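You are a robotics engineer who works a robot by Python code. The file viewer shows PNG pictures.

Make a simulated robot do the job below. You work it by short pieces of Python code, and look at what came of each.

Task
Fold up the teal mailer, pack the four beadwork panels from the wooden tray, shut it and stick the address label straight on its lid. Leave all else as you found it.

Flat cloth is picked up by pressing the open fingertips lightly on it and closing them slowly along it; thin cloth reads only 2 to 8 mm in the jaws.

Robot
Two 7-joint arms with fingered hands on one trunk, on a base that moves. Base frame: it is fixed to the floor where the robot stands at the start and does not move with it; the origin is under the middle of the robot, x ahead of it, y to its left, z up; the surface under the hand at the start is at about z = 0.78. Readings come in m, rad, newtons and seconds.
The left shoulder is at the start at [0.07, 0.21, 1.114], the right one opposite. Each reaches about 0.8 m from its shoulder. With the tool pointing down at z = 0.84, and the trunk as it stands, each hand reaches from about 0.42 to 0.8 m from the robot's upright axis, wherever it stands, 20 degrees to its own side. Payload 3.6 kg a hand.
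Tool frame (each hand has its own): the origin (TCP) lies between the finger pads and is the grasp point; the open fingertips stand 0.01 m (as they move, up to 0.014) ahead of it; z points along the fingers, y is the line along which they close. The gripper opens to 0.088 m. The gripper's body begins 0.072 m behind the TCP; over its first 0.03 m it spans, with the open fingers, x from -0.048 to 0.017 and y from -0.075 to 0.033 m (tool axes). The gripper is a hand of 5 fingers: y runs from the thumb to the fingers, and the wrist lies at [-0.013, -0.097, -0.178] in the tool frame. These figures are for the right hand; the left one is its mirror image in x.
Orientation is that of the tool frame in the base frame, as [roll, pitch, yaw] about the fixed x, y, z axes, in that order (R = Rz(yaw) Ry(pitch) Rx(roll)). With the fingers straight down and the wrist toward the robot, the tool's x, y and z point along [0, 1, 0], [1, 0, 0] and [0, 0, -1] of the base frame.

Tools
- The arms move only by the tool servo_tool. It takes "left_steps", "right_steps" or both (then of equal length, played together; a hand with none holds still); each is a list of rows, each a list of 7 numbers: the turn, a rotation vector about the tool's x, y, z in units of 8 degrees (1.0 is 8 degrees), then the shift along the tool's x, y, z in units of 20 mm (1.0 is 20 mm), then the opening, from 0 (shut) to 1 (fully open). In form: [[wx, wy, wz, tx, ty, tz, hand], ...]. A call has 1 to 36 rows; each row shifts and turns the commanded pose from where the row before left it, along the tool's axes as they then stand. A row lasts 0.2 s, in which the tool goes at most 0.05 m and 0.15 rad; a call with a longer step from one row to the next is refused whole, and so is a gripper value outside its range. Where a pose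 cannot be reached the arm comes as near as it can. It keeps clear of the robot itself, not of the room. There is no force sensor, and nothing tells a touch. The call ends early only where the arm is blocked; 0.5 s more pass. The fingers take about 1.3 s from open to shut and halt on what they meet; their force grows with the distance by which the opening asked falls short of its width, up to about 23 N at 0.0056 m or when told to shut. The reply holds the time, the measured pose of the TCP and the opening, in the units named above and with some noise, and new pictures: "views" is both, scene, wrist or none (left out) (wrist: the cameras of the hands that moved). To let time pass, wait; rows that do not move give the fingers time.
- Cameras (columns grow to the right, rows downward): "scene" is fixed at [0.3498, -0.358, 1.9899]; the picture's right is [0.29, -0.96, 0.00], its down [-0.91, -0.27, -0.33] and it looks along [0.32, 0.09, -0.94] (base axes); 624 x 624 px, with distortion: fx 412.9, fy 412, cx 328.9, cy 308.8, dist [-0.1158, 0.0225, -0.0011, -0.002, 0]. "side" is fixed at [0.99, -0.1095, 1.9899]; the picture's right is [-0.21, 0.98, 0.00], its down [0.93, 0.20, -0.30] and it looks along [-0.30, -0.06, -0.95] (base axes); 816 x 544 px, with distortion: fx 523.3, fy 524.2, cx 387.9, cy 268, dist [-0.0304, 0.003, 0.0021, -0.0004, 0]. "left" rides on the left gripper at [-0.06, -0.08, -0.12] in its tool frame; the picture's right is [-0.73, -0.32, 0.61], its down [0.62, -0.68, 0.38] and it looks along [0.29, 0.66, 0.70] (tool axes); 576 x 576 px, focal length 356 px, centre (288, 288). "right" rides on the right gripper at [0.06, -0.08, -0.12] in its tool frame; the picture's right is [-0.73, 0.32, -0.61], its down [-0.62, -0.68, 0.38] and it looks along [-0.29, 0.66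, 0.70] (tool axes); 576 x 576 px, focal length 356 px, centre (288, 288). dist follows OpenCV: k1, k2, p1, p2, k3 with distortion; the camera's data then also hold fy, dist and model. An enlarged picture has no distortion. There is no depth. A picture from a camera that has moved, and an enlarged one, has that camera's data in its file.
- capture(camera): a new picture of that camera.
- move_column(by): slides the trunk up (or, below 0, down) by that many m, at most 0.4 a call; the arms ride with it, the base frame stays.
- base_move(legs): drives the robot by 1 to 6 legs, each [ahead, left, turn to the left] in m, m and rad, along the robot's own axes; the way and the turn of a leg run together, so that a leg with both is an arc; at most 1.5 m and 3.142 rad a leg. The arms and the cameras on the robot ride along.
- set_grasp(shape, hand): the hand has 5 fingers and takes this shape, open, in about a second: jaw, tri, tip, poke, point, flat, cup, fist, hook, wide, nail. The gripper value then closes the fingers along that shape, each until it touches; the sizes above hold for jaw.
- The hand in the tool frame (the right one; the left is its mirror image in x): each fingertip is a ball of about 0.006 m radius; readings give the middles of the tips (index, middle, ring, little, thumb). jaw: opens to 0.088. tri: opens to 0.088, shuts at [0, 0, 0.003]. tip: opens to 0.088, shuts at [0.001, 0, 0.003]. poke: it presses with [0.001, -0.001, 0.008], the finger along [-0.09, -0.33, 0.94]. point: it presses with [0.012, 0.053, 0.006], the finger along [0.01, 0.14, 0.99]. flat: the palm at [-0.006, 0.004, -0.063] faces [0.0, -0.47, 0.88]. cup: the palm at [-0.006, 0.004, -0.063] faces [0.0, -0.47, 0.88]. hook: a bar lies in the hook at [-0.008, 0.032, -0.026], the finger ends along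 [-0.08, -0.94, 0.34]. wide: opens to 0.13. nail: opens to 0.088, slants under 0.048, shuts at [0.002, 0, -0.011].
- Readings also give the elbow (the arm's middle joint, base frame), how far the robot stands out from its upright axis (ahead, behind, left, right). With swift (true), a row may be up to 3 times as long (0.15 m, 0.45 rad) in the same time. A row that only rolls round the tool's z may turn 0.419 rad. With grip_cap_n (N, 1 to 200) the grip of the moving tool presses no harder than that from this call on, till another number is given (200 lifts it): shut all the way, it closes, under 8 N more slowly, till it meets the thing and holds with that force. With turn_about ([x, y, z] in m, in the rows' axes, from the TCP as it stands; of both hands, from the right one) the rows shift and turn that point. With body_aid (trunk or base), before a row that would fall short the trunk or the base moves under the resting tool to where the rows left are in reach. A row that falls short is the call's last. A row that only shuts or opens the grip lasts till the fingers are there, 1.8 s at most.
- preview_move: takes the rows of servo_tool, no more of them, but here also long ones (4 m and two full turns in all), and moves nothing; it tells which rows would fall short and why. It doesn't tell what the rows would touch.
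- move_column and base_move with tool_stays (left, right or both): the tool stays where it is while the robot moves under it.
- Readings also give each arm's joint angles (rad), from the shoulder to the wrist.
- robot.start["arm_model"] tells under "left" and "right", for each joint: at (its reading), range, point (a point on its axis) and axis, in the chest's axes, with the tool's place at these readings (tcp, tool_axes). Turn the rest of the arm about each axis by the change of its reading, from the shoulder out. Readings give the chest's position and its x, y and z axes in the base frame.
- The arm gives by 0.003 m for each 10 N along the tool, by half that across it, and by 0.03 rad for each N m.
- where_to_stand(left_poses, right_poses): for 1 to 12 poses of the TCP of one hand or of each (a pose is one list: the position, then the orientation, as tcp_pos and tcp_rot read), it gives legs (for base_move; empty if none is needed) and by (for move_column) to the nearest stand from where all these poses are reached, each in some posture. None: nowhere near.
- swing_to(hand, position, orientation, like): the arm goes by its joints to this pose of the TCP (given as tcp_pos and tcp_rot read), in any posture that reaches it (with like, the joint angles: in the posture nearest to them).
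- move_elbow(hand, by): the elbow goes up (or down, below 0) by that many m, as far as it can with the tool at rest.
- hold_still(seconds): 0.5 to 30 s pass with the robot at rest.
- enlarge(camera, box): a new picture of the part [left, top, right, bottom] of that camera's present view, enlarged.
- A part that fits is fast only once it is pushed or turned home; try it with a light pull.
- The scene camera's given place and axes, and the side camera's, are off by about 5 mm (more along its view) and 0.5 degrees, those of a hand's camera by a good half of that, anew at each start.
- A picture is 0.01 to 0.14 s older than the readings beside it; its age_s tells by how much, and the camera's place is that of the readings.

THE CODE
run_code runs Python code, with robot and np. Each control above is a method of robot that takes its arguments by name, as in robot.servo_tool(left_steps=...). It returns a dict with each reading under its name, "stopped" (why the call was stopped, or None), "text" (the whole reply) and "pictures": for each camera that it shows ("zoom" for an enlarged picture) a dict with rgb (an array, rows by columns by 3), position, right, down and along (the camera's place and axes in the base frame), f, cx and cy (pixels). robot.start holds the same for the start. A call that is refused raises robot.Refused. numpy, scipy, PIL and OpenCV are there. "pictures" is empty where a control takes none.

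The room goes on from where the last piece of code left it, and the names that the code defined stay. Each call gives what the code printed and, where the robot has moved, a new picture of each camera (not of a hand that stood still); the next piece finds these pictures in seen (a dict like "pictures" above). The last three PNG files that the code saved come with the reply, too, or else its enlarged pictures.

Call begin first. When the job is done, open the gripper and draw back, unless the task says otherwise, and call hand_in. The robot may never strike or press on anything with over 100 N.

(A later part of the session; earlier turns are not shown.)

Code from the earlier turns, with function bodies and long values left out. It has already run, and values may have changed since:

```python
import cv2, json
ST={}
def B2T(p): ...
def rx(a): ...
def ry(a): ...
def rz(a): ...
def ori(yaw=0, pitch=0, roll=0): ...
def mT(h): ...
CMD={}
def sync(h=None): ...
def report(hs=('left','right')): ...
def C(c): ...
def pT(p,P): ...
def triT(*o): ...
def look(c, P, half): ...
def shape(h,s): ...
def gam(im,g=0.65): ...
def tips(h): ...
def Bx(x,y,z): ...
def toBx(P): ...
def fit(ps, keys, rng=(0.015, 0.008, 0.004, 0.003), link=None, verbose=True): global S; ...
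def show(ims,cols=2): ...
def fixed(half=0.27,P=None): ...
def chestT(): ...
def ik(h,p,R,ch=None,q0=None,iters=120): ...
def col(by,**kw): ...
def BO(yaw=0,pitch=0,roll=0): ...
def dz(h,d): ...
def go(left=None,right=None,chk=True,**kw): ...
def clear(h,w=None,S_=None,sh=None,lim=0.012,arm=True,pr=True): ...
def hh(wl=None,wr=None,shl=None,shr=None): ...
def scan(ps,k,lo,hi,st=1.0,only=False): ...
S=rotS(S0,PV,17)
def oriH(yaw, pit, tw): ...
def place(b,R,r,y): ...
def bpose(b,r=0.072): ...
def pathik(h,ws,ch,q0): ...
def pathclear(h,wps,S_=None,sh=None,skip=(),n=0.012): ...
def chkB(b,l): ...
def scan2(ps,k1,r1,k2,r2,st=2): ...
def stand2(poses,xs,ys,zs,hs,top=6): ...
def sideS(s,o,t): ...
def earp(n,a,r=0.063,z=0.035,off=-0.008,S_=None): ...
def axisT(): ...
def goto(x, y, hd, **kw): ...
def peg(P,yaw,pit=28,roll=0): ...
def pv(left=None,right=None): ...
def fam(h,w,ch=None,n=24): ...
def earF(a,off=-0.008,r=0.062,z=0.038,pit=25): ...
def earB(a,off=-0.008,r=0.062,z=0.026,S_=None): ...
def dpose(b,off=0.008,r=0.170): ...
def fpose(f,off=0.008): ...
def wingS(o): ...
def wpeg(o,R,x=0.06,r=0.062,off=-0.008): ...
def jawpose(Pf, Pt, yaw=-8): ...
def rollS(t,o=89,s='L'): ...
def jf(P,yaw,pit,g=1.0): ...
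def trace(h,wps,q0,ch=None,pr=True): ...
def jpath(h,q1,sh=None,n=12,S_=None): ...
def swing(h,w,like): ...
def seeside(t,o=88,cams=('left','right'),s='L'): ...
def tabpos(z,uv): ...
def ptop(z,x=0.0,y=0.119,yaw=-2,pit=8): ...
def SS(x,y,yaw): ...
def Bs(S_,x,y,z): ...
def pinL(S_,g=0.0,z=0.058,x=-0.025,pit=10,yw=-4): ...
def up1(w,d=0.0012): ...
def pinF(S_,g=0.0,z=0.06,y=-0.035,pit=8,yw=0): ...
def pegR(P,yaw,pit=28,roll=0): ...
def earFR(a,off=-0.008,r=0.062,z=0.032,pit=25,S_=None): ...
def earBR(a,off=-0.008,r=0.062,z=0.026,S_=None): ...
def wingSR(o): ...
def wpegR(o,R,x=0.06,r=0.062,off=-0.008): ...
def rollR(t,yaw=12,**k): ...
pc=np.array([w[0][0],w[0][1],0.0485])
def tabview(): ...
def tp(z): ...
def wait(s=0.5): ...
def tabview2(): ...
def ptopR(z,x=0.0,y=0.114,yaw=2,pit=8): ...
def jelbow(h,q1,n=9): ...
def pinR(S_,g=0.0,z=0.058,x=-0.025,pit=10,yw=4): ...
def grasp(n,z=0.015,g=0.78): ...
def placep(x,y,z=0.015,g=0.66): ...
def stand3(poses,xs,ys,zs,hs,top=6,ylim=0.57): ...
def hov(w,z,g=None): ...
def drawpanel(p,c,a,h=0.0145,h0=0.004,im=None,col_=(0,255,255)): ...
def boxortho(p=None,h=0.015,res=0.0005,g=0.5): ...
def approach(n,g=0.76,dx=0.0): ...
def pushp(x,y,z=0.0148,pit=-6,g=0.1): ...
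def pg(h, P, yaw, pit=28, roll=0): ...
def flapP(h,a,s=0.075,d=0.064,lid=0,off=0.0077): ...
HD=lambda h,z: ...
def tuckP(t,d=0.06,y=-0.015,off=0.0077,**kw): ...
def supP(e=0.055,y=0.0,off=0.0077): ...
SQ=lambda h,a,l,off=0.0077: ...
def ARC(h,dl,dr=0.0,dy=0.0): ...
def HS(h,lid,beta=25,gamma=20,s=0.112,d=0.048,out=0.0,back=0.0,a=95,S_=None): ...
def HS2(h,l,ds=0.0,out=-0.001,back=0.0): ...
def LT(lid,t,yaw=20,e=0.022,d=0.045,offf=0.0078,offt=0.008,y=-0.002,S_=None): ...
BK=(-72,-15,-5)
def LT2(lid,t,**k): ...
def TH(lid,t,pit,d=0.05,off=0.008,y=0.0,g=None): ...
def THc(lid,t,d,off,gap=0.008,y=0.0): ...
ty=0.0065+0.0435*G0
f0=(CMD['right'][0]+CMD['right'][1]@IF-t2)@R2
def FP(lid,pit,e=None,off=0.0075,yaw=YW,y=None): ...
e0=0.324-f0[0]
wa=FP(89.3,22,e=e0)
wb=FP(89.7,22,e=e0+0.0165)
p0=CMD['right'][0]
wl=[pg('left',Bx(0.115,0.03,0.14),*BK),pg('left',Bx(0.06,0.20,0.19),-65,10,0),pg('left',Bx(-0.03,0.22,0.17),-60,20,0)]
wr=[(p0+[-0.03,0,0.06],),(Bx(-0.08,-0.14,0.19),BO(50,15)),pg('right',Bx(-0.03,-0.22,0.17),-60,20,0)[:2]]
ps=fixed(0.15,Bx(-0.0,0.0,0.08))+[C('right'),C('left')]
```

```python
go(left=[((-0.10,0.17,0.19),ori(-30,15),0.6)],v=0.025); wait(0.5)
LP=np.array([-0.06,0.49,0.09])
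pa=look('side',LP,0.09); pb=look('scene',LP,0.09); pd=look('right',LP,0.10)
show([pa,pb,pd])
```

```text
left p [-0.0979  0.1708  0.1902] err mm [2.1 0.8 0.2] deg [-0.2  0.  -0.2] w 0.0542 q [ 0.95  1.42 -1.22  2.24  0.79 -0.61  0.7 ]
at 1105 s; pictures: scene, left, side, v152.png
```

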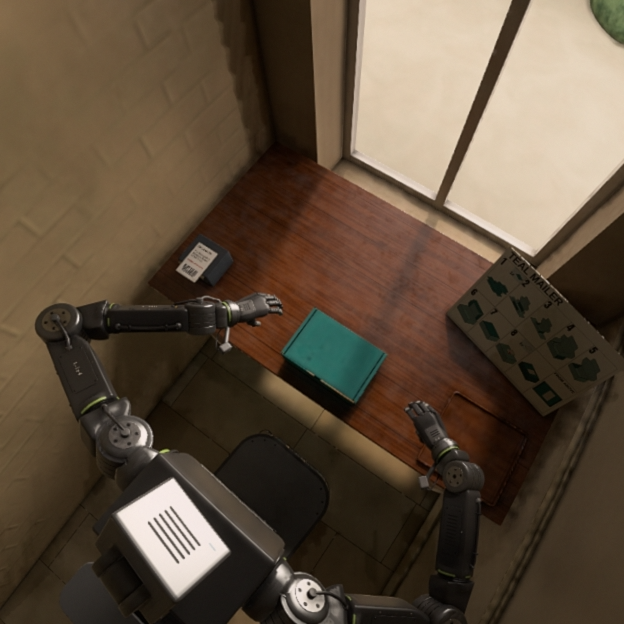

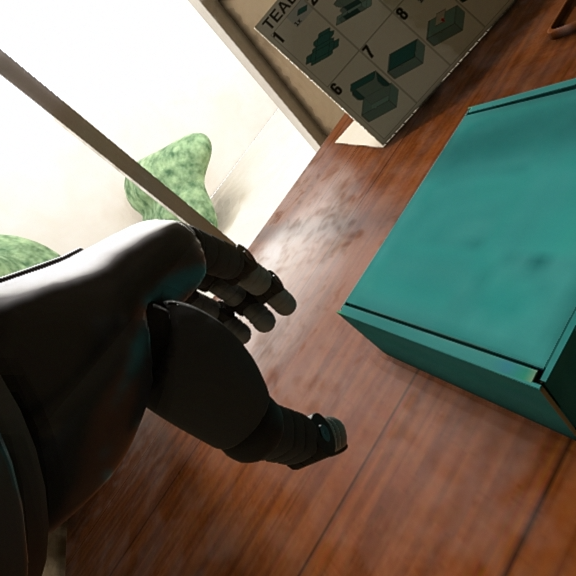

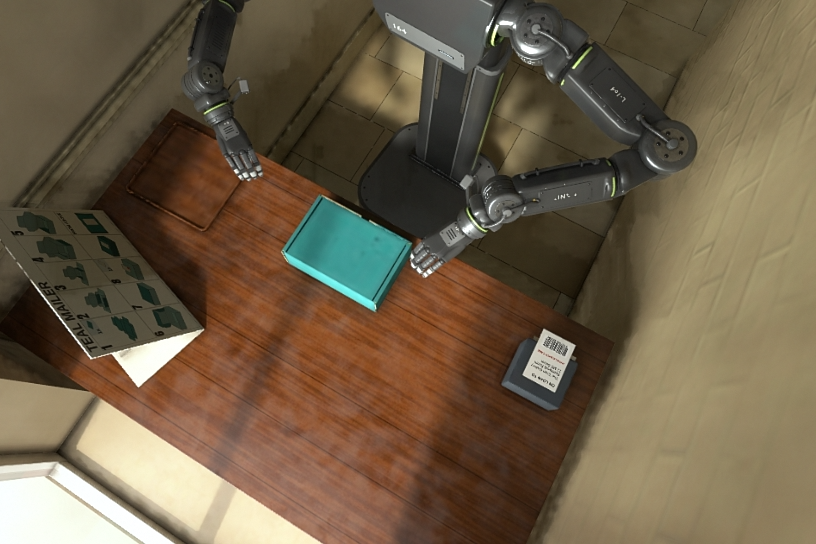

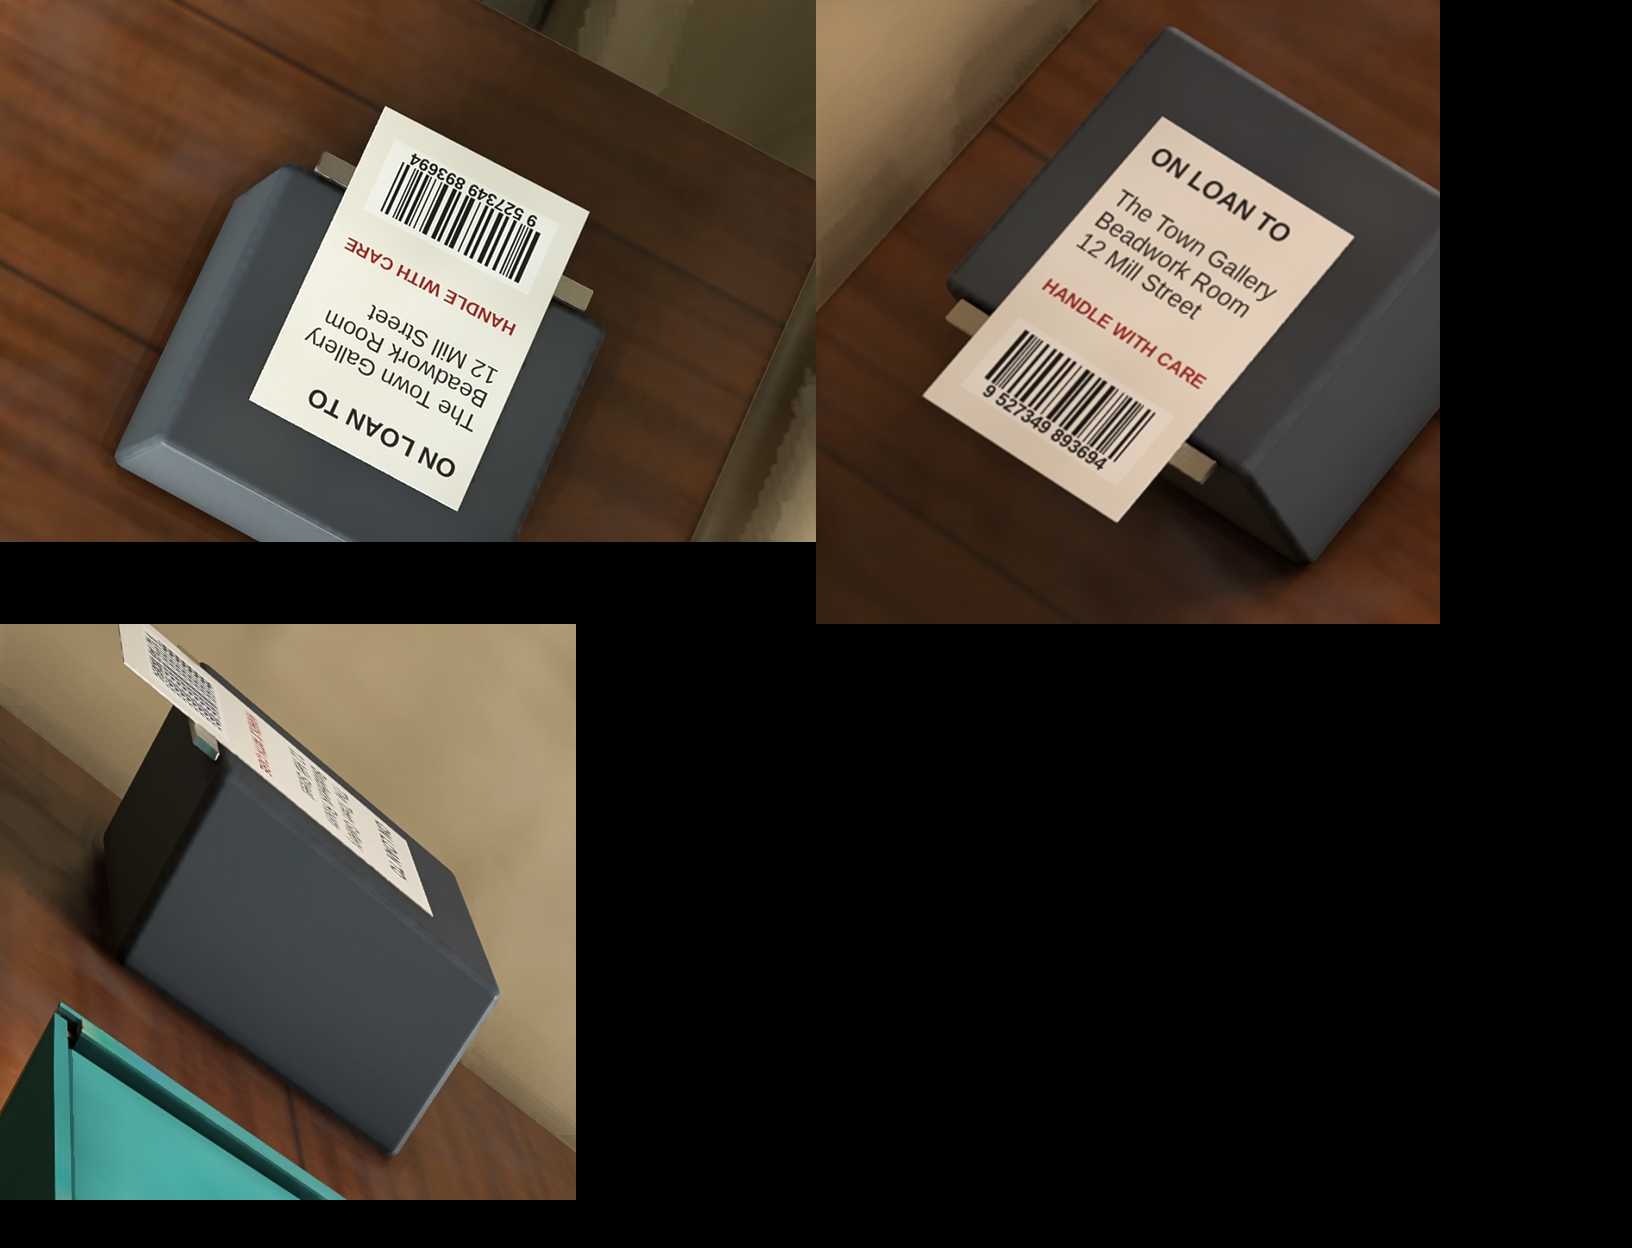

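```python
LCs={'nr':[(pa,386,106),(pb,301,522),(pd,124,39)],'nl':[(pa,589,211),(pb,106,396)],'fl':[(pa,458,510),(pb,346,116),(pd,406,215)],'fr':[(pa,249,400),(pb,538,237),(pd,433,292)]}
LB={}
for k,v in LCs.items():
    LB[k]=triT(*v[:2]); print(k,'2 cams',LB[k],'all',triT(*v))
print('bar right front',triT((pa,323,152),(pb,386,484)),'bar right back',triT((pa,316,170),(pb,400,463)),'bar left front',triT((pa,593,291),(pb,130,317)))
print('stand top near right',triT((pa,283,170),(pb,433,465),(pd,222,145)),'far right top',triT((pa,163,441),(pd,497,368)),'bottom near right',triT((pb,495,563),(pd,120,335)))
```

```text
nr 2 cams (array([-0.1129,  0.4621,  0.0727]), array([0.0009, 0.0009])) all (array([-0.1125,  0.4615,  0.0745]), array([0.001 , 0.001 , 0.0005]))
nl 2 cams (array([-0.1138,  0.538 ,  0.0727]), array([0.0006, 0.0006])) all (array([-0.1138,  0.538 ,  0.0727]), array([0.0006, 0.0006]))
fl 2 cams (array([0.0004, 0.5394, 0.0727]), array([0.0008, 0.0008])) all (array([0.0005, 0.5384, 0.0754]), array([0.001 , 0.0012, 0.0005]))
fr 2 cams (array([0.0014, 0.4636, 0.0717]), array([0.0006, 0.0006])) all (array([0.0016, 0.4626, 0.0747]), array([0.0009, 0.0012, 0.0006]))
bar right front (array([-0.0884,  0.4503,  0.0697]), array([0.0007, 0.0007])) bar right back (array([-0.081 ,  0.4505,  0.0712]), array([0.0008, 0.0008])) bar left front (array([-0.0894,  0.5502,  0.0717]), array([0.0007, 0.0007]))
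stand top near right (array([-0.0769,  0.4411,  0.0722]), array([0.0011, 0.0012, 0.0022])) far right top (array([0.0278, 0.4445, 0.0725]), array([0., 0.])) bottom near right (array([-0.0784,  0.4385,  0.0028]), array([0.0003, 0.0003]))
at 1105 s; pictures: none, as the robot has not moved
```

```python
RU=np.array([[0,0,1],[-1,0,0],[0,-1,0]],float)  # columns x,y,z
print(np.linalg.det(RU))
def UP(yaw=0,tilt=0,roll=0): return rz(yaw)@ry(tilt)@rx(roll)@RU
print(UP(0,15)[:,2])
LYAW=0.7; LZ=0.074
wpick=(np.array([-0.1045,0.5005,LZ]),UP(LYAW,0),0.3)
wplace=(Bx(-0.046,-0.02,0.117),UP(S['yaw'],17),0.0)
seeds=[[1.3,0.6,-1.6,1.6,1.2,-0.8,2.5],[0.6,0.3,-0.6,1.6,-1.5,0.5,0.0],[0.5,0.5,-0.5,1.5,0.0,0.3,2.5],[0.5,0.5,-0.5,1.5,0.0,0.3,-2.5],[0.5,0.5,-0.5,1.5,1.5,-0.5,2.0],[0.5,0.5,-0.5,1.5,2.0,0.5,0.5],[0.5,0.5,-0.5,1.5,-2.0,-0.5,-1.0],[0.5,0.5,-0.5,1.5,-1,-0.5,-2.0]]
for st in [(-0.59,-0.034,0.425,-5),(-0.72,0.0,0.425,0),(-0.72,0.05,0.425,0)]:
    ch=(np.array(st[:3]),rz(st[3])); print('stand',st)
    for nm,w_ in (('pick',wpick),('place',wplace)):
        seen_=[]
        for q0 in seeds:
            q,e,m,el=ik('left',w_[0],w_[1],ch,q0,iters=80)
            if e<0.002 and all(np.abs(q-x).max()>0.5 for x in seen_): seen_.append(q); print('  ',nm,np.round(q,2),'m %.2f'%m,np.round(el,2))
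```

```text
1.0
[ 0.9659  0.     -0.2588]
stand (-0.59, -0.034, 0.425, -5)
   pick [ 0.35  1.57 -1.27  1.58 -1.26 -0.28 -0.24] m 0.94 [-0.46  0.47  0.4 ]
   pick [-0.15  0.39  0.78  1.58  0.96 -1.    2.4 ] m 0.42 [-0.51  0.31  0.15]
   pick [-0.78  1.29  0.15  1.58  0.11 -0.05 -1.89] m 0.37 [-0.51  0.47  0.35]
   pick [-0.82  1.36  0.12  1.58  2.29  0.08  2.28] m 0.34 [-0.5   0.47  0.36]
   pick [-0.8   1.32  0.14  1.58 -0.45 -0.05 -1.31] m 0.36 [-0.51  0.47  0.35]
   place [ 1.64  0.24 -2.21  2.   -2.42  1.27  2.17] m 0.14 [-0.2   0.19  0.43]
stand (-0.72, 0.0, 0.425, 0)
   pick [ 0.38  0.31  0.54  1.2   0.64 -0.94  2.38] m 0.47 [-0.52  0.32  0.17]
   pick [ 0.41  0.98 -0.6   1.2  -2.04  0.36 -0.  ] m 0.82 [-0.56  0.46  0.27]
   pick [ 0.99  1.13 -1.6   1.2   0.45 -0.08 -2.  ] m 0.96 [-0.52  0.48  0.34]
   pick [ 1.22  1.11 -1.96  1.2   2.48  0.1   2.41] m 0.39 [-0.51  0.47  0.36]
   place [ 1.46  0.07 -1.97  1.34 -2.29  1.07  1.61] m 0.34 [-0.35  0.21  0.38]
   place [ 1.12  0.12 -1.48  1.34  0.52 -1.3  -1.83] m 0.11 [-0.37  0.22  0.29]
   place [ 0.46 -0.4  -0.35  1.34  2.7   1.34  0.41] m 0.00 [-0.5   0.08  0.19]
stand (-0.72, 0.05, 0.425, 0)
   pick [ 0.41  0.08  0.69  1.35  0.43 -1.02  2.31] m 0.39 [-0.51  0.3   0.16]
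   pick [ 0.3   0.88 -0.43  1.35 -2.39  0.49  0.23] m 0.47 [-0.57  0.49  0.24]
   pick [ 0.8   1.11 -1.32  1.35  0.38 -0.27 -2.04] m 0.96 [-0.53  0.52  0.32]
   pick [ 1.4   1.05 -2.23  1.35  2.73  0.27  2.28] m 0.13 [-0.49  0.52  0.38]
   place [ 1.43 -0.09 -1.95  1.17 -2.25  1.08  1.57] m 0.31 [-0.35  0.21  0.37]
   place [ 1.1  -0.05 -1.43  1.17  0.48 -1.31 -1.86] m 0.11 [-0.38  0.22  0.29]
at 1105 s; pictures: none, as the robot has not moved
```

```python
wpress=pg('right',Bx(0.047,-0.02,0.095),-75,5,0)
for st in [(-0.70,-0.03,0.47,0),(-0.70,-0.03,0.52,0),(-0.68,-0.08,0.50,0),(-0.68,-0.12,0.50,0),(-0.66,-0.10,0.50,5),(-0.66,-0.14,0.50,5),(-0.64,-0.14,0.52,8)]:
    ch=(np.array(st[:3]),rz(st[3])); print('stand',st)
    for nm,h,w_,q0 in (('pick','left',wpick,[0.9,1.1,-1.5,1.3,0.4,-0.2,-2.0]),('place','left',wplace,[1.1,0.1,-1.5,1.3,0.5,-1.1,-1.8]),('press','right',wpress,[1.3,0.6,-1.6,1.3,1.9,-0.8,-0.6])):
        q,e,m,el=ik(h,w_[0],w_[1],ch,q0,iters=80); print('  ',nm,np.round(q,2),'e %.3f m %.2f'%(e,m),np.round(el,2))
hh(wplace,wpress,'jaw','point')
S_={**S}; clear('left',wplace,S_,'jaw',0.02,arm=False)
```

```text
stand (-0.7, -0.03, 0.47, 0)
   pick [ 0.77  1.07 -1.41  1.    0.15  0.07 -1.79] e 0.000 m 0.96 [-0.51  0.44  0.35]
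   place [ 1.22  0.2  -1.78  1.42  0.59 -1.16 -1.6 ] e 0.000 m 0.26 [-0.35  0.21  0.36]
   press [ 1.19 -0.03 -1.2   0.1   1.96 -1.04 -1.52] e 0.040 m 0.07 [-0.34 -0.2   0.37]
stand (-0.7, -0.03, 0.52, 0)
   pick [ 0.66  0.88 -1.25  0.7   0.07  0.2  -1.83] e 0.000 m 0.67 [-0.49  0.4   0.36]
   place [ 1.02  0.17 -1.64  1.28  0.43 -1.11 -1.7 ] e 0.000 m 0.30 [-0.37  0.2   0.36]
   press [ 1.1  -0.03 -1.18  0.1   1.97 -0.97 -1.59] e 0.062 m 0.07 [-0.36 -0.2   0.39]
stand (-0.68, -0.08, 0.5, 0)
   pick [ 0.71  0.95 -1.38  0.63  0.17  0.33 -1.83] e 0.000 m 0.60 [-0.48  0.36  0.35]
   place [ 1.08  0.37 -1.7   1.55  0.45 -1.16 -1.63] e 0.000 m 0.26 [-0.35  0.21  0.36]
   press [ 1.13 -0.11 -1.18  0.1   1.91 -0.95 -1.5 ] e 0.039 m 0.07 [-0.34 -0.23  0.38]
stand (-0.68, -0.12, 0.5, 0)
   pick [ 0.82  0.76 -1.84  0.13  0.49  0.64 -1.77] e 0.014 m 0.10 [-0.44  0.28  0.33]
   place [ 1.05  0.48 -1.65  1.61  0.43 -1.13 -1.69] e 0.000 m 0.28 [-0.37  0.21  0.36]
   press [ 1.12 -0.17 -1.19  0.1   1.89 -0.9  -1.44] e 0.049 m 0.07 [-0.34 -0.25  0.38]
stand (-0.66, -0.1, 0.5, 5)
   pick [ 0.82  0.84 -1.53  0.47  0.18  0.43 -1.81] e 0.000 m 0.44 [-0.46  0.34  0.35]
   place [ 1.07  0.34 -1.71  1.58  0.43 -1.16 -1.67] e 0.000 m 0.26 [-0.36  0.21  0.35]
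   press [ 1.1  -0.01 -1.03  0.19  1.73 -0.94 -1.41] e 0.001 m 0.16 [-0.3  -0.25  0.38]
stand (-0.66, -0.14, 0.5, 5)
   pick [ 0.88  0.7  -2.04  0.11  0.6   0.66 -1.76] e 0.025 m 0.08 [-0.44  0.27  0.33]
   place [ 1.04  0.45 -1.67  1.64  0.41 -1.13 -1.72] e 0.000 m 0.29 [-0.37  0.21  0.35]
   press [ 1.13 -0.14 -1.06  0.05  1.77 -0.9  -1.44] e 0.012 m 0.02 [-0.3  -0.25  0.39]
stand (-0.64, -0.14, 0.52, 8)
   pick [ 0.87  0.64 -2.07  0.1   0.64  0.67 -1.8 ] e 0.032 m 0.07 [-0.44  0.27  0.34]
   place [ 0.99  0.4  -1.67  1.62  0.35 -1.12 -1.72] e 0.000 m 0.30 [-0.37  0.2   0.36]
   press [ 1.01  0.15 -1.22  0.57  1.75 -0.79 -1.13] e 0.000 m 0.54 [-0.28 -0.32  0.37]
hands [(69, 'th', 'th'), (72, 'f1', 'th'), (72, 'f2', 'th')]
left f0/F:12 f1/F:12 f2/F:13 f0/lid:14 f0/tuck:14 f1/lid:14 f1/tuck:14 f2/lid:15 f2/tuck:15 f3/F:15 f3/lid:18 f3/tuck:18
at 1105 s; pictures: none, as the robot has not moved
```

```python
for po in ((-60,10,0),(-50,10,10),(-65,20,0)):
    wpress=pg('right',Bx(0.045,-0.02,0.095),*po); hh(wplace,wpress,'jaw','point')
    for st in [(-0.64,-0.06,0.47,0),(-0.64,-0.06,0.50,3),(-0.62,-0.07,0.50,3),(-0.66,-0.05,0.46,3)]:
        ch=(np.array(st[:3]),rz(st[3])); o=[]
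        for nm,h,w_,q0 in (('pick','left',wpick,[0.9,1.1,-1.5,1.3,0.4,-0.2,-2.0]),('place','left',wplace,[1.1,0.1,-1.5,1.3,0.5,-1.1,-1.8]),('press','right',wpress,[1.3,0.6,-1.6,1.3,1.9,-0.8,-0.6])):
            q,e,m,el=ik(h,w_[0],w_[1],ch,q0,iters=80); o.append('%s e%.3f m%.2f y%.2f'%(nm,e,m,el[1]))
        print('  ',po,st,o)
```

```text
hands [(57, 'f2', 'th'), (58, 'palm', 'cam'), (59, 'th', 'th')]
   (-60, 10, 0) (-0.64, -0.06, 0.47, 0) ['pick e0.000 m1.10 y0.43', 'place e0.000 m0.18 y0.22', 'press e0.000 m0.79 y-0.36']
   (-60, 10, 0) (-0.64, -0.06, 0.5, 3) ['pick e0.000 m0.93 y0.41', 'place e0.000 m0.20 y0.22', 'press e0.000 m0.83 y-0.36']
   (-60, 10, 0) (-0.62, -0.07, 0.5, 3) ['pick e0.000 m0.97 y0.41', 'place e0.000 m0.17 y0.22', 'press e0.000 m0.87 y-0.38']
   (-60, 10, 0) (-0.66, -0.05, 0.46, 3) ['pick e0.000 m1.07 y0.44', 'place e0.000 m0.22 y0.22', 'press e0.000 m0.81 y-0.35']
hands [(14, 'palm', 'cam'), (27, 'wrist', 'cam'), (41, 'th', 'th')]
   (-50, 10, 10) (-0.64, -0.06, 0.47, 0) ['pick e0.000 m1.10 y0.43', 'place e0.000 m0.18 y0.22', 'press e0.000 m0.85 y-0.38']
   (-50, 10, 10) (-0.64, -0.06, 0.5, 3) ['pick e0.000 m0.93 y0.41', 'place e0.000 m0.20 y0.22', 'press e0.000 m0.89 y-0.37']
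   (-50, 10, 10) (-0.62, -0.07, 0.5, 3) ['pick e0.000 m0.97 y0.41', 'place e0.000 m0.17 y0.22', 'press e0.000 m0.91 y-0.39']
   (-50, 10, 10) (-0.66, -0.05, 0.46, 3) ['pick e0.000 m1.07 y0.44', 'place e0.000 m0.22 y0.22', 'press e0.000 m0.92 y-0.37']
hands [(57, 'f2', 'th'), (61, 'f3', 'th'), (62, 'f1', 'th')]
   (-65, 20, 0) (-0.64, -0.06, 0.47, 0) ['pick e0.000 m1.10 y0.43', 'place e0.000 m0.18 y0.22', 'press e0.000 m0.73 y-0.35']
   (-65, 20, 0) (-0.64, -0.06, 0.5, 3) ['pick e0.000 m0.93 y0.41', 'place e0.000 m0.20 y0.22', 'press e0.000 m0.75 y-0.34']
   (-65, 20, 0) (-0.62, -0.07, 0.5, 3) ['pick e0.000 m0.97 y0.41', 'place e0.000 m0.17 y0.22', 'press e0.000 m0.81 y-0.36']
   (-65, 20, 0) (-0.66, -0.05, 0.46, 3) ['pick e0.000 m1.07 y0.44', 'place e0.000 m0.22 y0.22', 'press e0.000 m0.71 y-0.34']
at 1105 s; pictures: none, as the robot has not moved
```

```python
col(0.47-chestT()[0][2]); goto(-0.665,-0.05,3); sync(); report()
wpre=(np.array([-0.19,0.44,0.22]),UP(0,10),0.45)
q,e,m,el=ik('left',wpre[0],wpre[1],None,[0.9,1.1,-1.5,1.3,0.4,-0.2,-2.0]); print(np.round(q,2),e,m,el)
jpath('left',q)
```

```text
[] None chest [-0.59   -0.0323  0.4688]
[] None chest [-0.6584 -0.0484  0.4705]
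axis (array([-0.6623, -0.049 ]), np.float64(3.151267873219527))
left p [-0.1991  0.2251  0.2355] err mm [0. 0. 0.] deg [0. 0. 0.] w 0.0542 q [ 0.96  1.42 -1.23  2.24  0.79 -0.61  0.7 ]
right p [-0.1473 -0.2256  0.1953] err mm [0. 0. 0.] deg [0. 0. 0.] w 0.0529 q [ 0.59  1.05 -0.74  1.76  1.86 -0.82 -0.9 ]
[ 0.85  1.64 -1.3   1.94  0.99 -0.45 -2.51] 1.3137127848712288e-09 0.4886136629503386 [-0.6085  0.4733  0.4723]
[-0.201  0.223  0.238] [-0.19   0.344  0.214] [-0.187  0.365  0.215] [-0.19  0.44  0.22] (np.float64(0.17612693928633816), np.str_('f0'), 'table')
at 1108 s; pictures: scene, right, left, side
```

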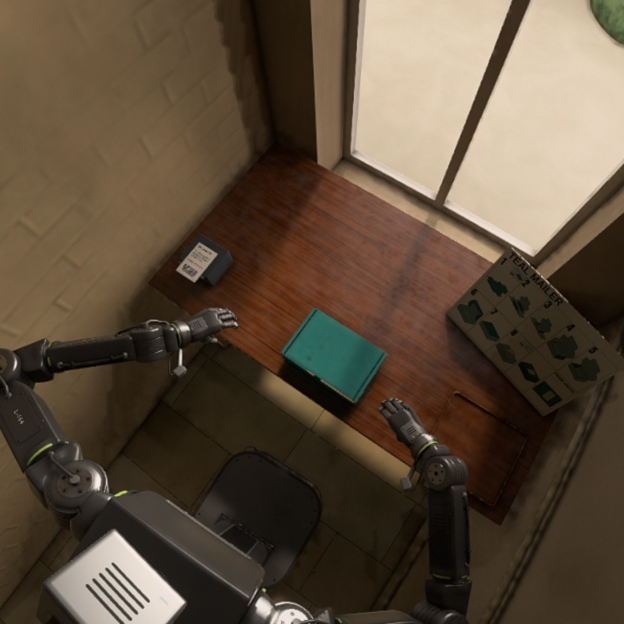

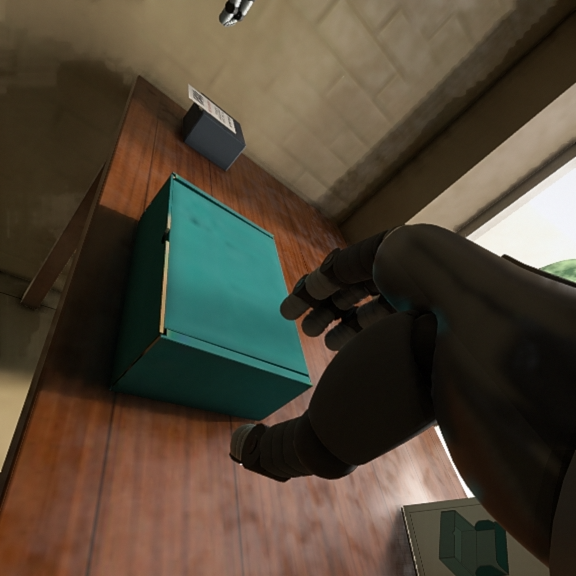

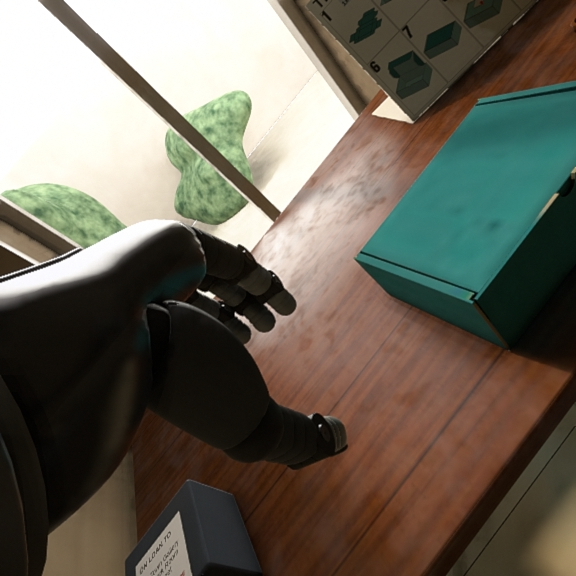

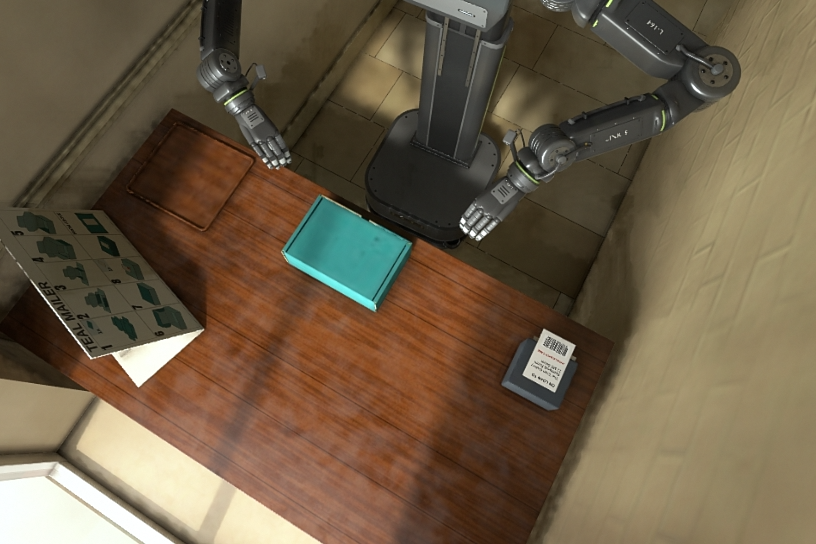

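```python
wpre=(np.array([-0.17,0.44,0.19]),UP(0,5),0.45)
q,e,m,el=ik('left',wpre[0],wpre[1],None,[0.9,1.1,-1.5,1.3,0.4,-0.2,-2.0]); print(np.round(q,2),e,m,el)
swing('left',wpre,q); print('elbow',B2T(ST['left_elbow']))
go(left=[((-0.165,0.50,0.10),UP(LYAW,0),0.3),((-0.15,0.5005,0.075),UP(LYAW,0),0.3)],v=0.02); wait(0.8); sync('left'); go(left=[((-0.15,0.5005,0.075),UP(LYAW,0),0.3)]); print('elbow',B2T(ST['left_elbow']))
pc=C('left')
def drawlab(p,cs,col=(255,0,255),g=0.8):
    im=gam(p['rgb'],g).copy(); uv=pT(p,np.array(cs)); cv2.polylines(im,[np.round(uv*16).astype(np.int32)],True,col,1,cv2.LINE_AA,4); return im
CS=[np.array([*LB[k][0][:2],0.074]) for k in ('nr','nl','fl','fr')]
pz=look('left',np.array([-0.07,0.5,0.074]),0.08)
print(ST['left_fingertips'])
show([drawlab(pc,CS),drawlab(pz,CS),look('side',(-0.12,0.5,0.07),0.1),look('right',(-0.11,0.5,0.07),0.07)])
```

```text
[ 0.98  1.54 -1.53  1.84  0.64 -0.32 -2.21] 1.9833426329200238e-08 0.6702243663301379 [-0.5866  0.4724  0.451 ]
[] None
left p [-0.17    0.4409  0.1913] err mm [0. 0. 0.] deg [0. 0. 0.] w 0.0542 q [ 0.95  1.55 -1.49  1.85  0.65 -0.32 -2.23]
elbow [-0.5897  0.4721  0.4501]
left p [-0.149   0.5     0.0727] err mm [ 1.  -0.5 -2.3] deg [0.1 0.  0. ] w 0.0258 q [ 0.36  1.2  -0.97  1.26 -0.25  0.03 -1.56]
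left p [-0.15    0.498   0.0734] err mm [-0.  -2.5 -1.6] deg [-0.1  0.1  0. ] w 0.0258 q [ 0.36  1.21 -0.97  1.27 -0.24  0.03 -1.55]
elbow [-0.5567  0.4453  0.3531]
[[-0.005, 0.0186, 0.0034], [0.0086, 0.0193, 0.0035], [0.0229, 0.0201, 0.0007], [0.0359, 0.0216, -0.0102], [0.0002, -0.0189, 0.0016]]
at 1115 s; pictures: scene, left, side, v153.png
```

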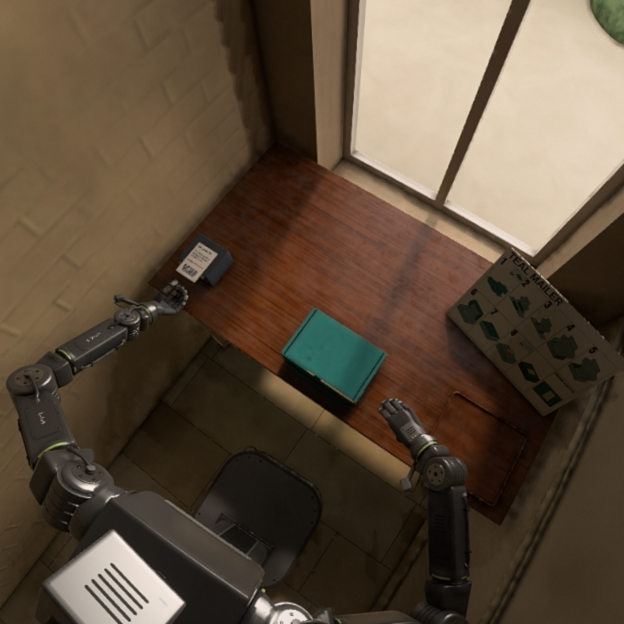

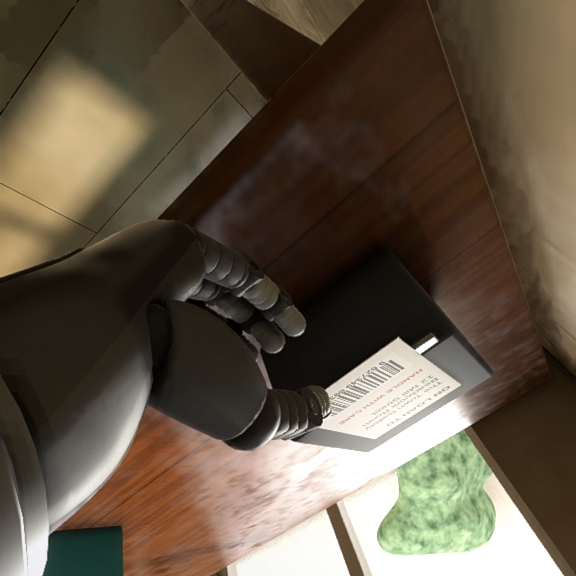

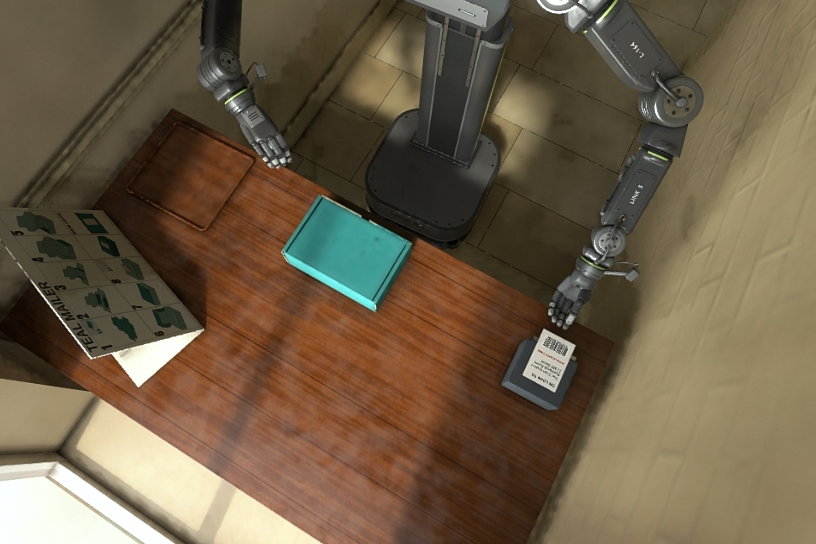

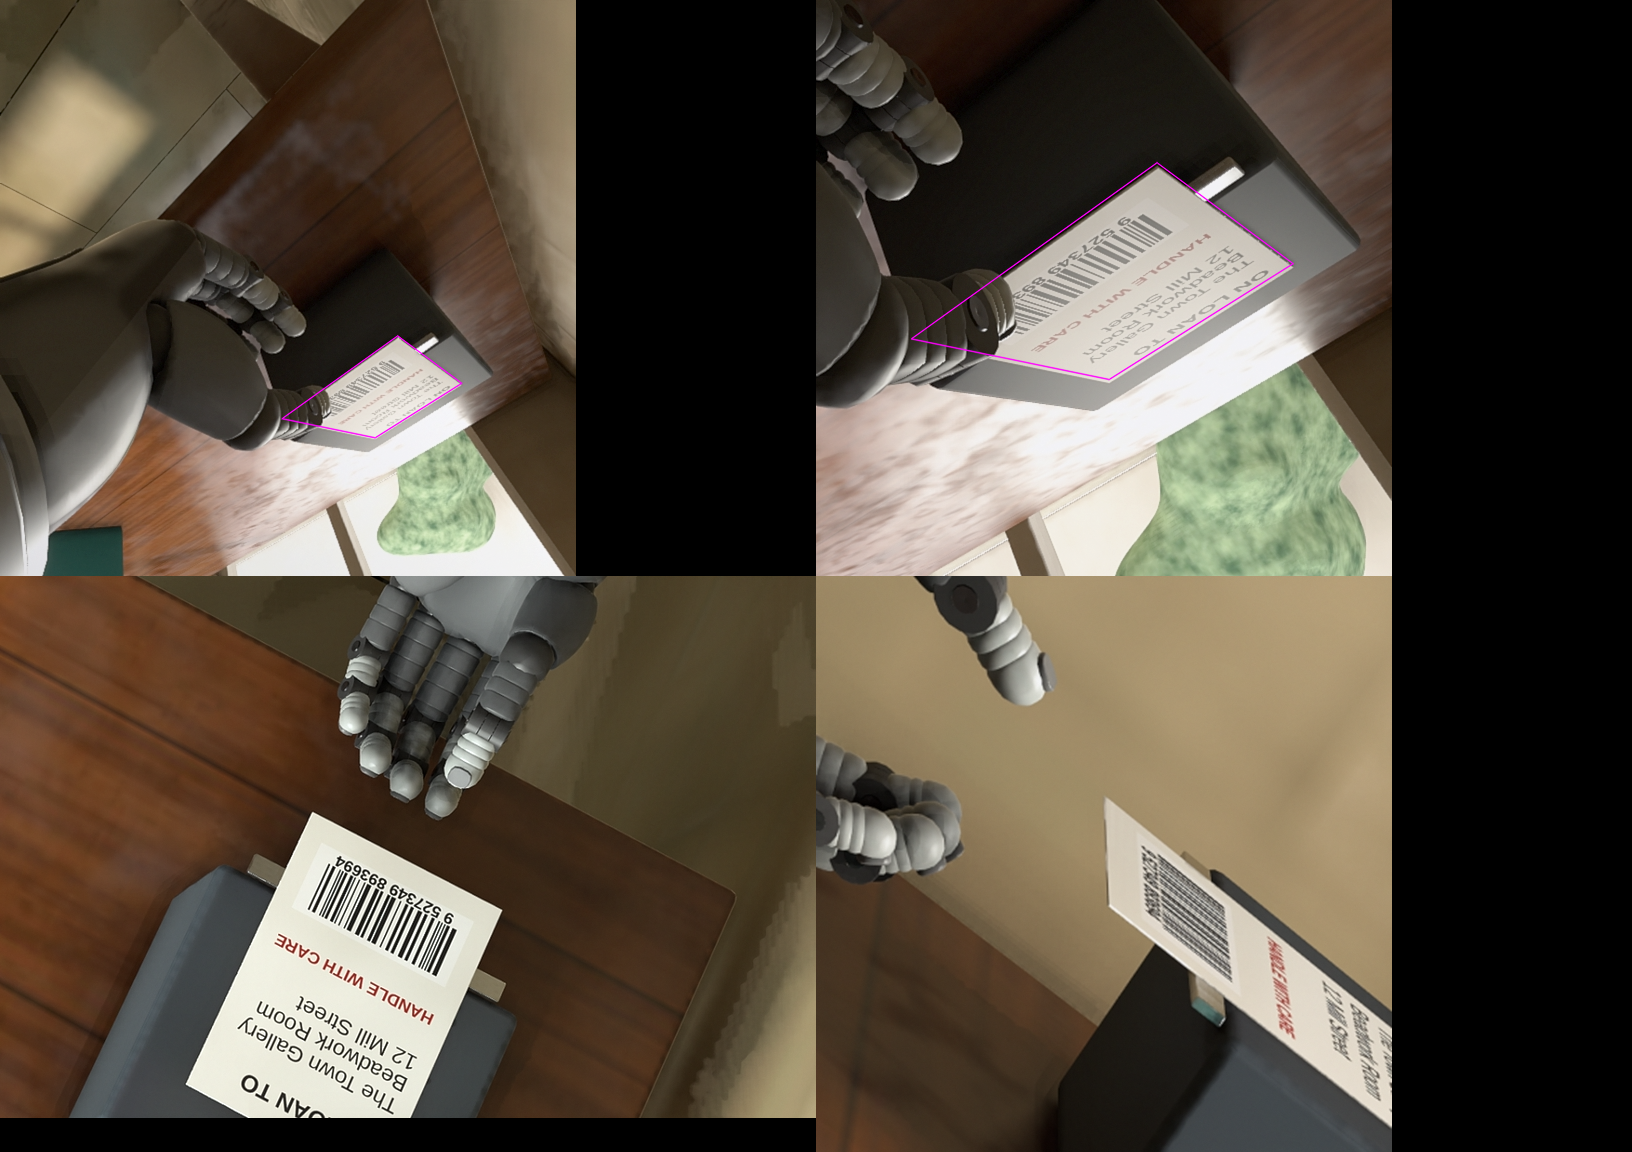

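```python
sync('left')
go(left=[((-0.128,0.501,0.0745),UP(LYAW,0),0.3)],v=0.008); wait(0.5); sync('left')
go(left=[((-0.1045,0.501,0.0745),UP(LYAW,0),0.3)],v=0.006); wait(0.5); report(['left'])
e=np.array([-0.1045,0.501,0.0745])-mT('left')[0]
if np.abs(e).max()>0.0012: go(left=[(CMD['left'][0]+0.8*e,)]); wait(0.5); print(mT('left')[0])
im1=look('right',(-0.10,0.5,0.07),0.05)
go(left=[(None,None,0.0)],grip_cap_n=15); wait(1.0); report(['left']); print(ST['left_fingertips'])
show([im1,look('right',(-0.10,0.5,0.07),0.05),drawlab(C('left'),CS),look('side',(-0.10,0.5,0.07),0.1)])
```

```text
left p [-0.1277  0.504   0.0763] err mm [0.3 3.  1.8] deg [ 0.1 -0.  -0.2] w 0.0258 q [ 0.52  1.18 -1.13  1.19 -0.25  0.05 -1.51]
left p [-0.1065  0.5008  0.0759] err mm [-2.  -0.2  1.4] deg [-0.2  0.1  0.3] w 0.0258 q [ 0.65  1.12 -1.26  1.1  -0.26  0.06 -1.47]
left p [-0.1066  0.5008  0.076 ] err mm [-2.1 -0.2  1.5] deg [-0.1  0.   0.3] w 0.0258 q [ 0.66  1.12 -1.26  1.1  -0.26  0.06 -1.47]
left p [-0.1053  0.5006  0.0737] err mm [-2.5 -0.5  0.4] deg [-0.1  0.   0.3] w 0.0258 q [ 0.66  1.11 -1.26  1.1  -0.26  0.06 -1.47]
[-0.1056  0.5004  0.0733]
left p [-0.1055  0.5002  0.0739] err mm [-2.7 -0.9  0.6] deg [-0.   0.   0.2] w 0.0 q [ 0.66  1.11 -1.26  1.1  -0.26  0.06 -1.47]
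left p [-0.1057  0.5005  0.0735] err mm [-2.9 -0.7  0.2] deg [-0.   0.   0.4] w 0.0 q [ 0.65  1.11 -1.26  1.1  -0.26  0.06 -1.47]
[[-0.0023, 0.0011, 0.0031], [0.0094, 0.001, 0.0033], [0.0225, -0.0004, 0.0006], [0.0359, 0.0002, -0.0107], [0.0009, -0.0069, 0.0023]]
at 1122 s; pictures: scene, left, side, v154.png
```

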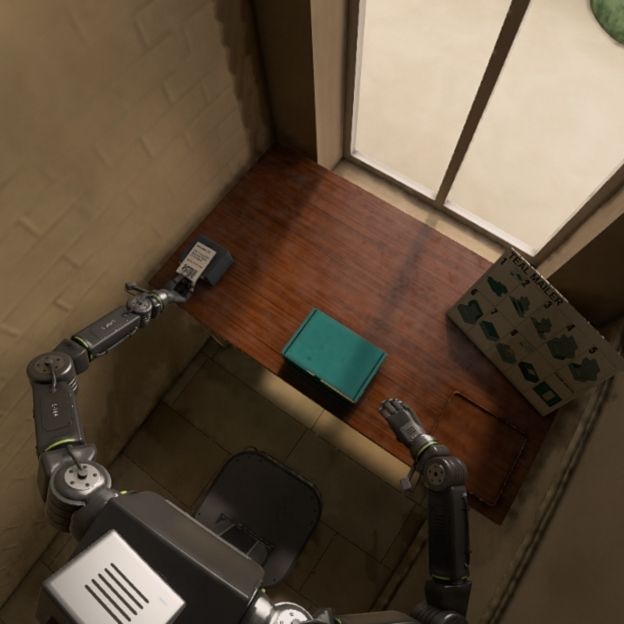

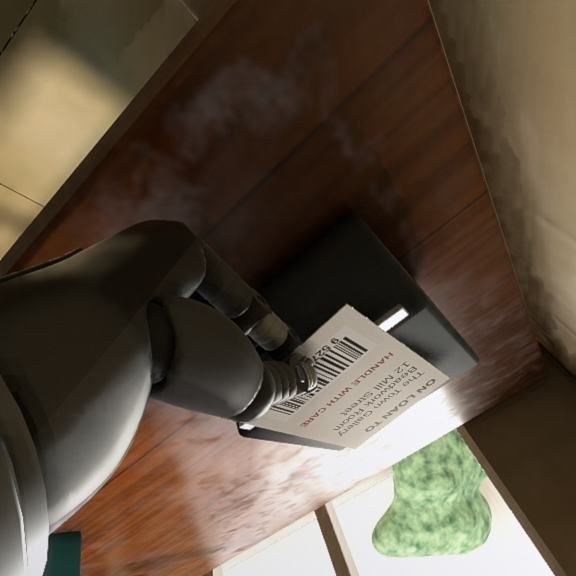

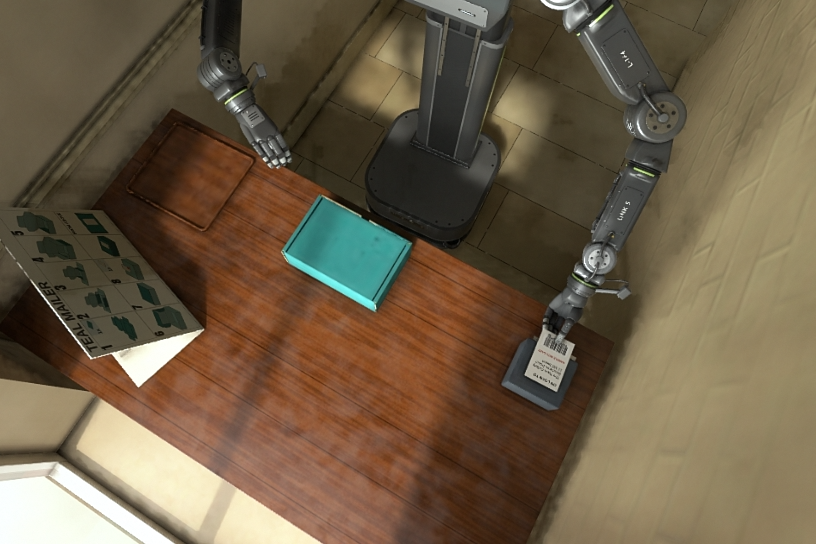

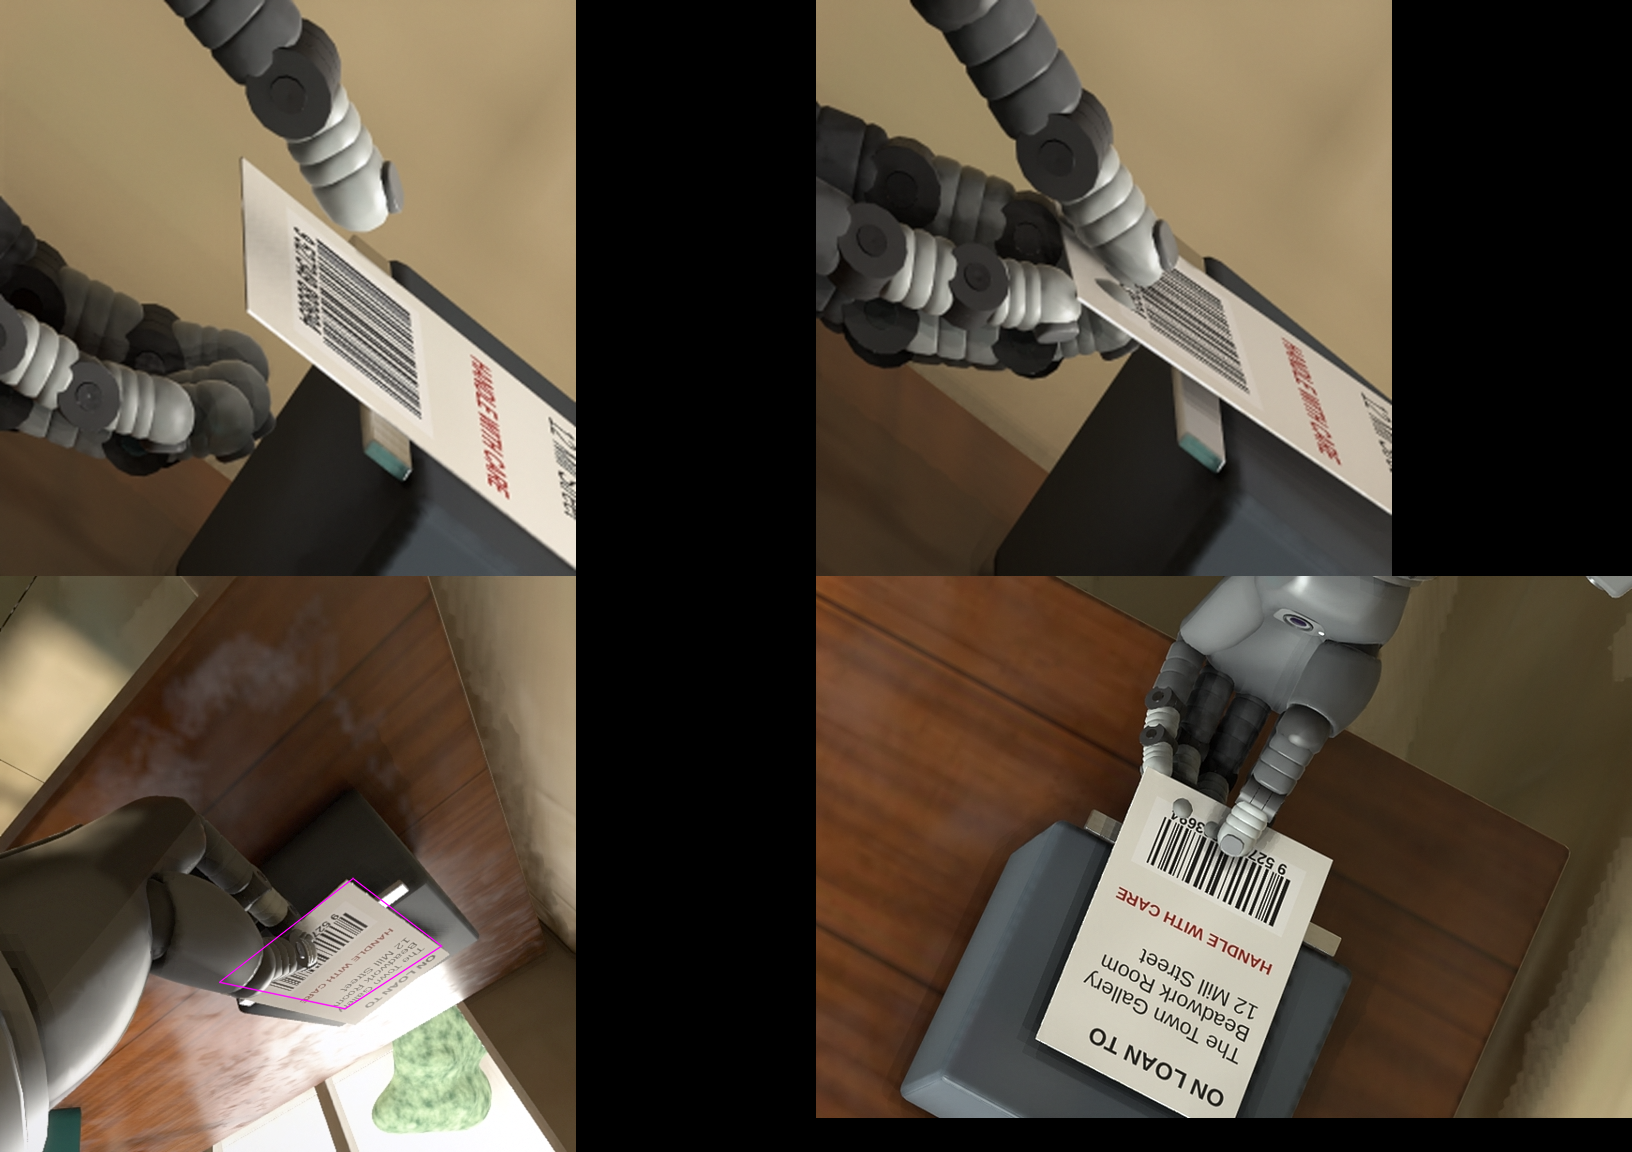

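```python
sync('left')
go(left=[dz('left',0.012)],v=0.004,grip_cap_n=7); wait(0.5); print(ST['left_fingertips'])
go(left=[(CMD['left'][0]+[-0.01,-0.01,0.05],)],v=0.012); wait(0.5); print(ST['left_fingertips'])
Pc=mT('left')[0]+[0.045,0,0.005]
pa=look('side',Pc,0.08); pb=look('scene',Pc,0.08); pc=C('left'); pd=look('right',Pc,0.08)
show([pa,pb,pc,pd])
```

```text
left p [-0.1044  0.5004  0.0853] err mm [ 1.3 -0.1 -0.2] deg [-0.1  0.1 -0.2] w 0.0 q [ 0.71  1.15 -1.32  1.14 -0.26  0.04 -1.44]
[[-0.0049, 0.003, 0.0037], [0.0089, 0.0027, 0.0034], [0.0236, -0.0007, -0.0003], [0.0359, 0.0002, -0.0107], [0.0002, -0.0065, 0.0018]]
left p [-0.1144  0.4912  0.1356] err mm [1.3 0.8 0.1] deg [-0.1  0.1 -0.2] w 0.0 q [ 1.06  1.3  -1.71  1.39 -0.18 -0.06 -1.37]
[[-0.0058, 0.0025, 0.0026], [0.0091, 0.002, 0.0032], [0.0236, -0.0007, -0.0003], [0.0359, 0.0002, -0.0107], [0.0003, -0.0064, 0.0035]]
at 1126 s; pictures: scene, left, side, v155.png
```

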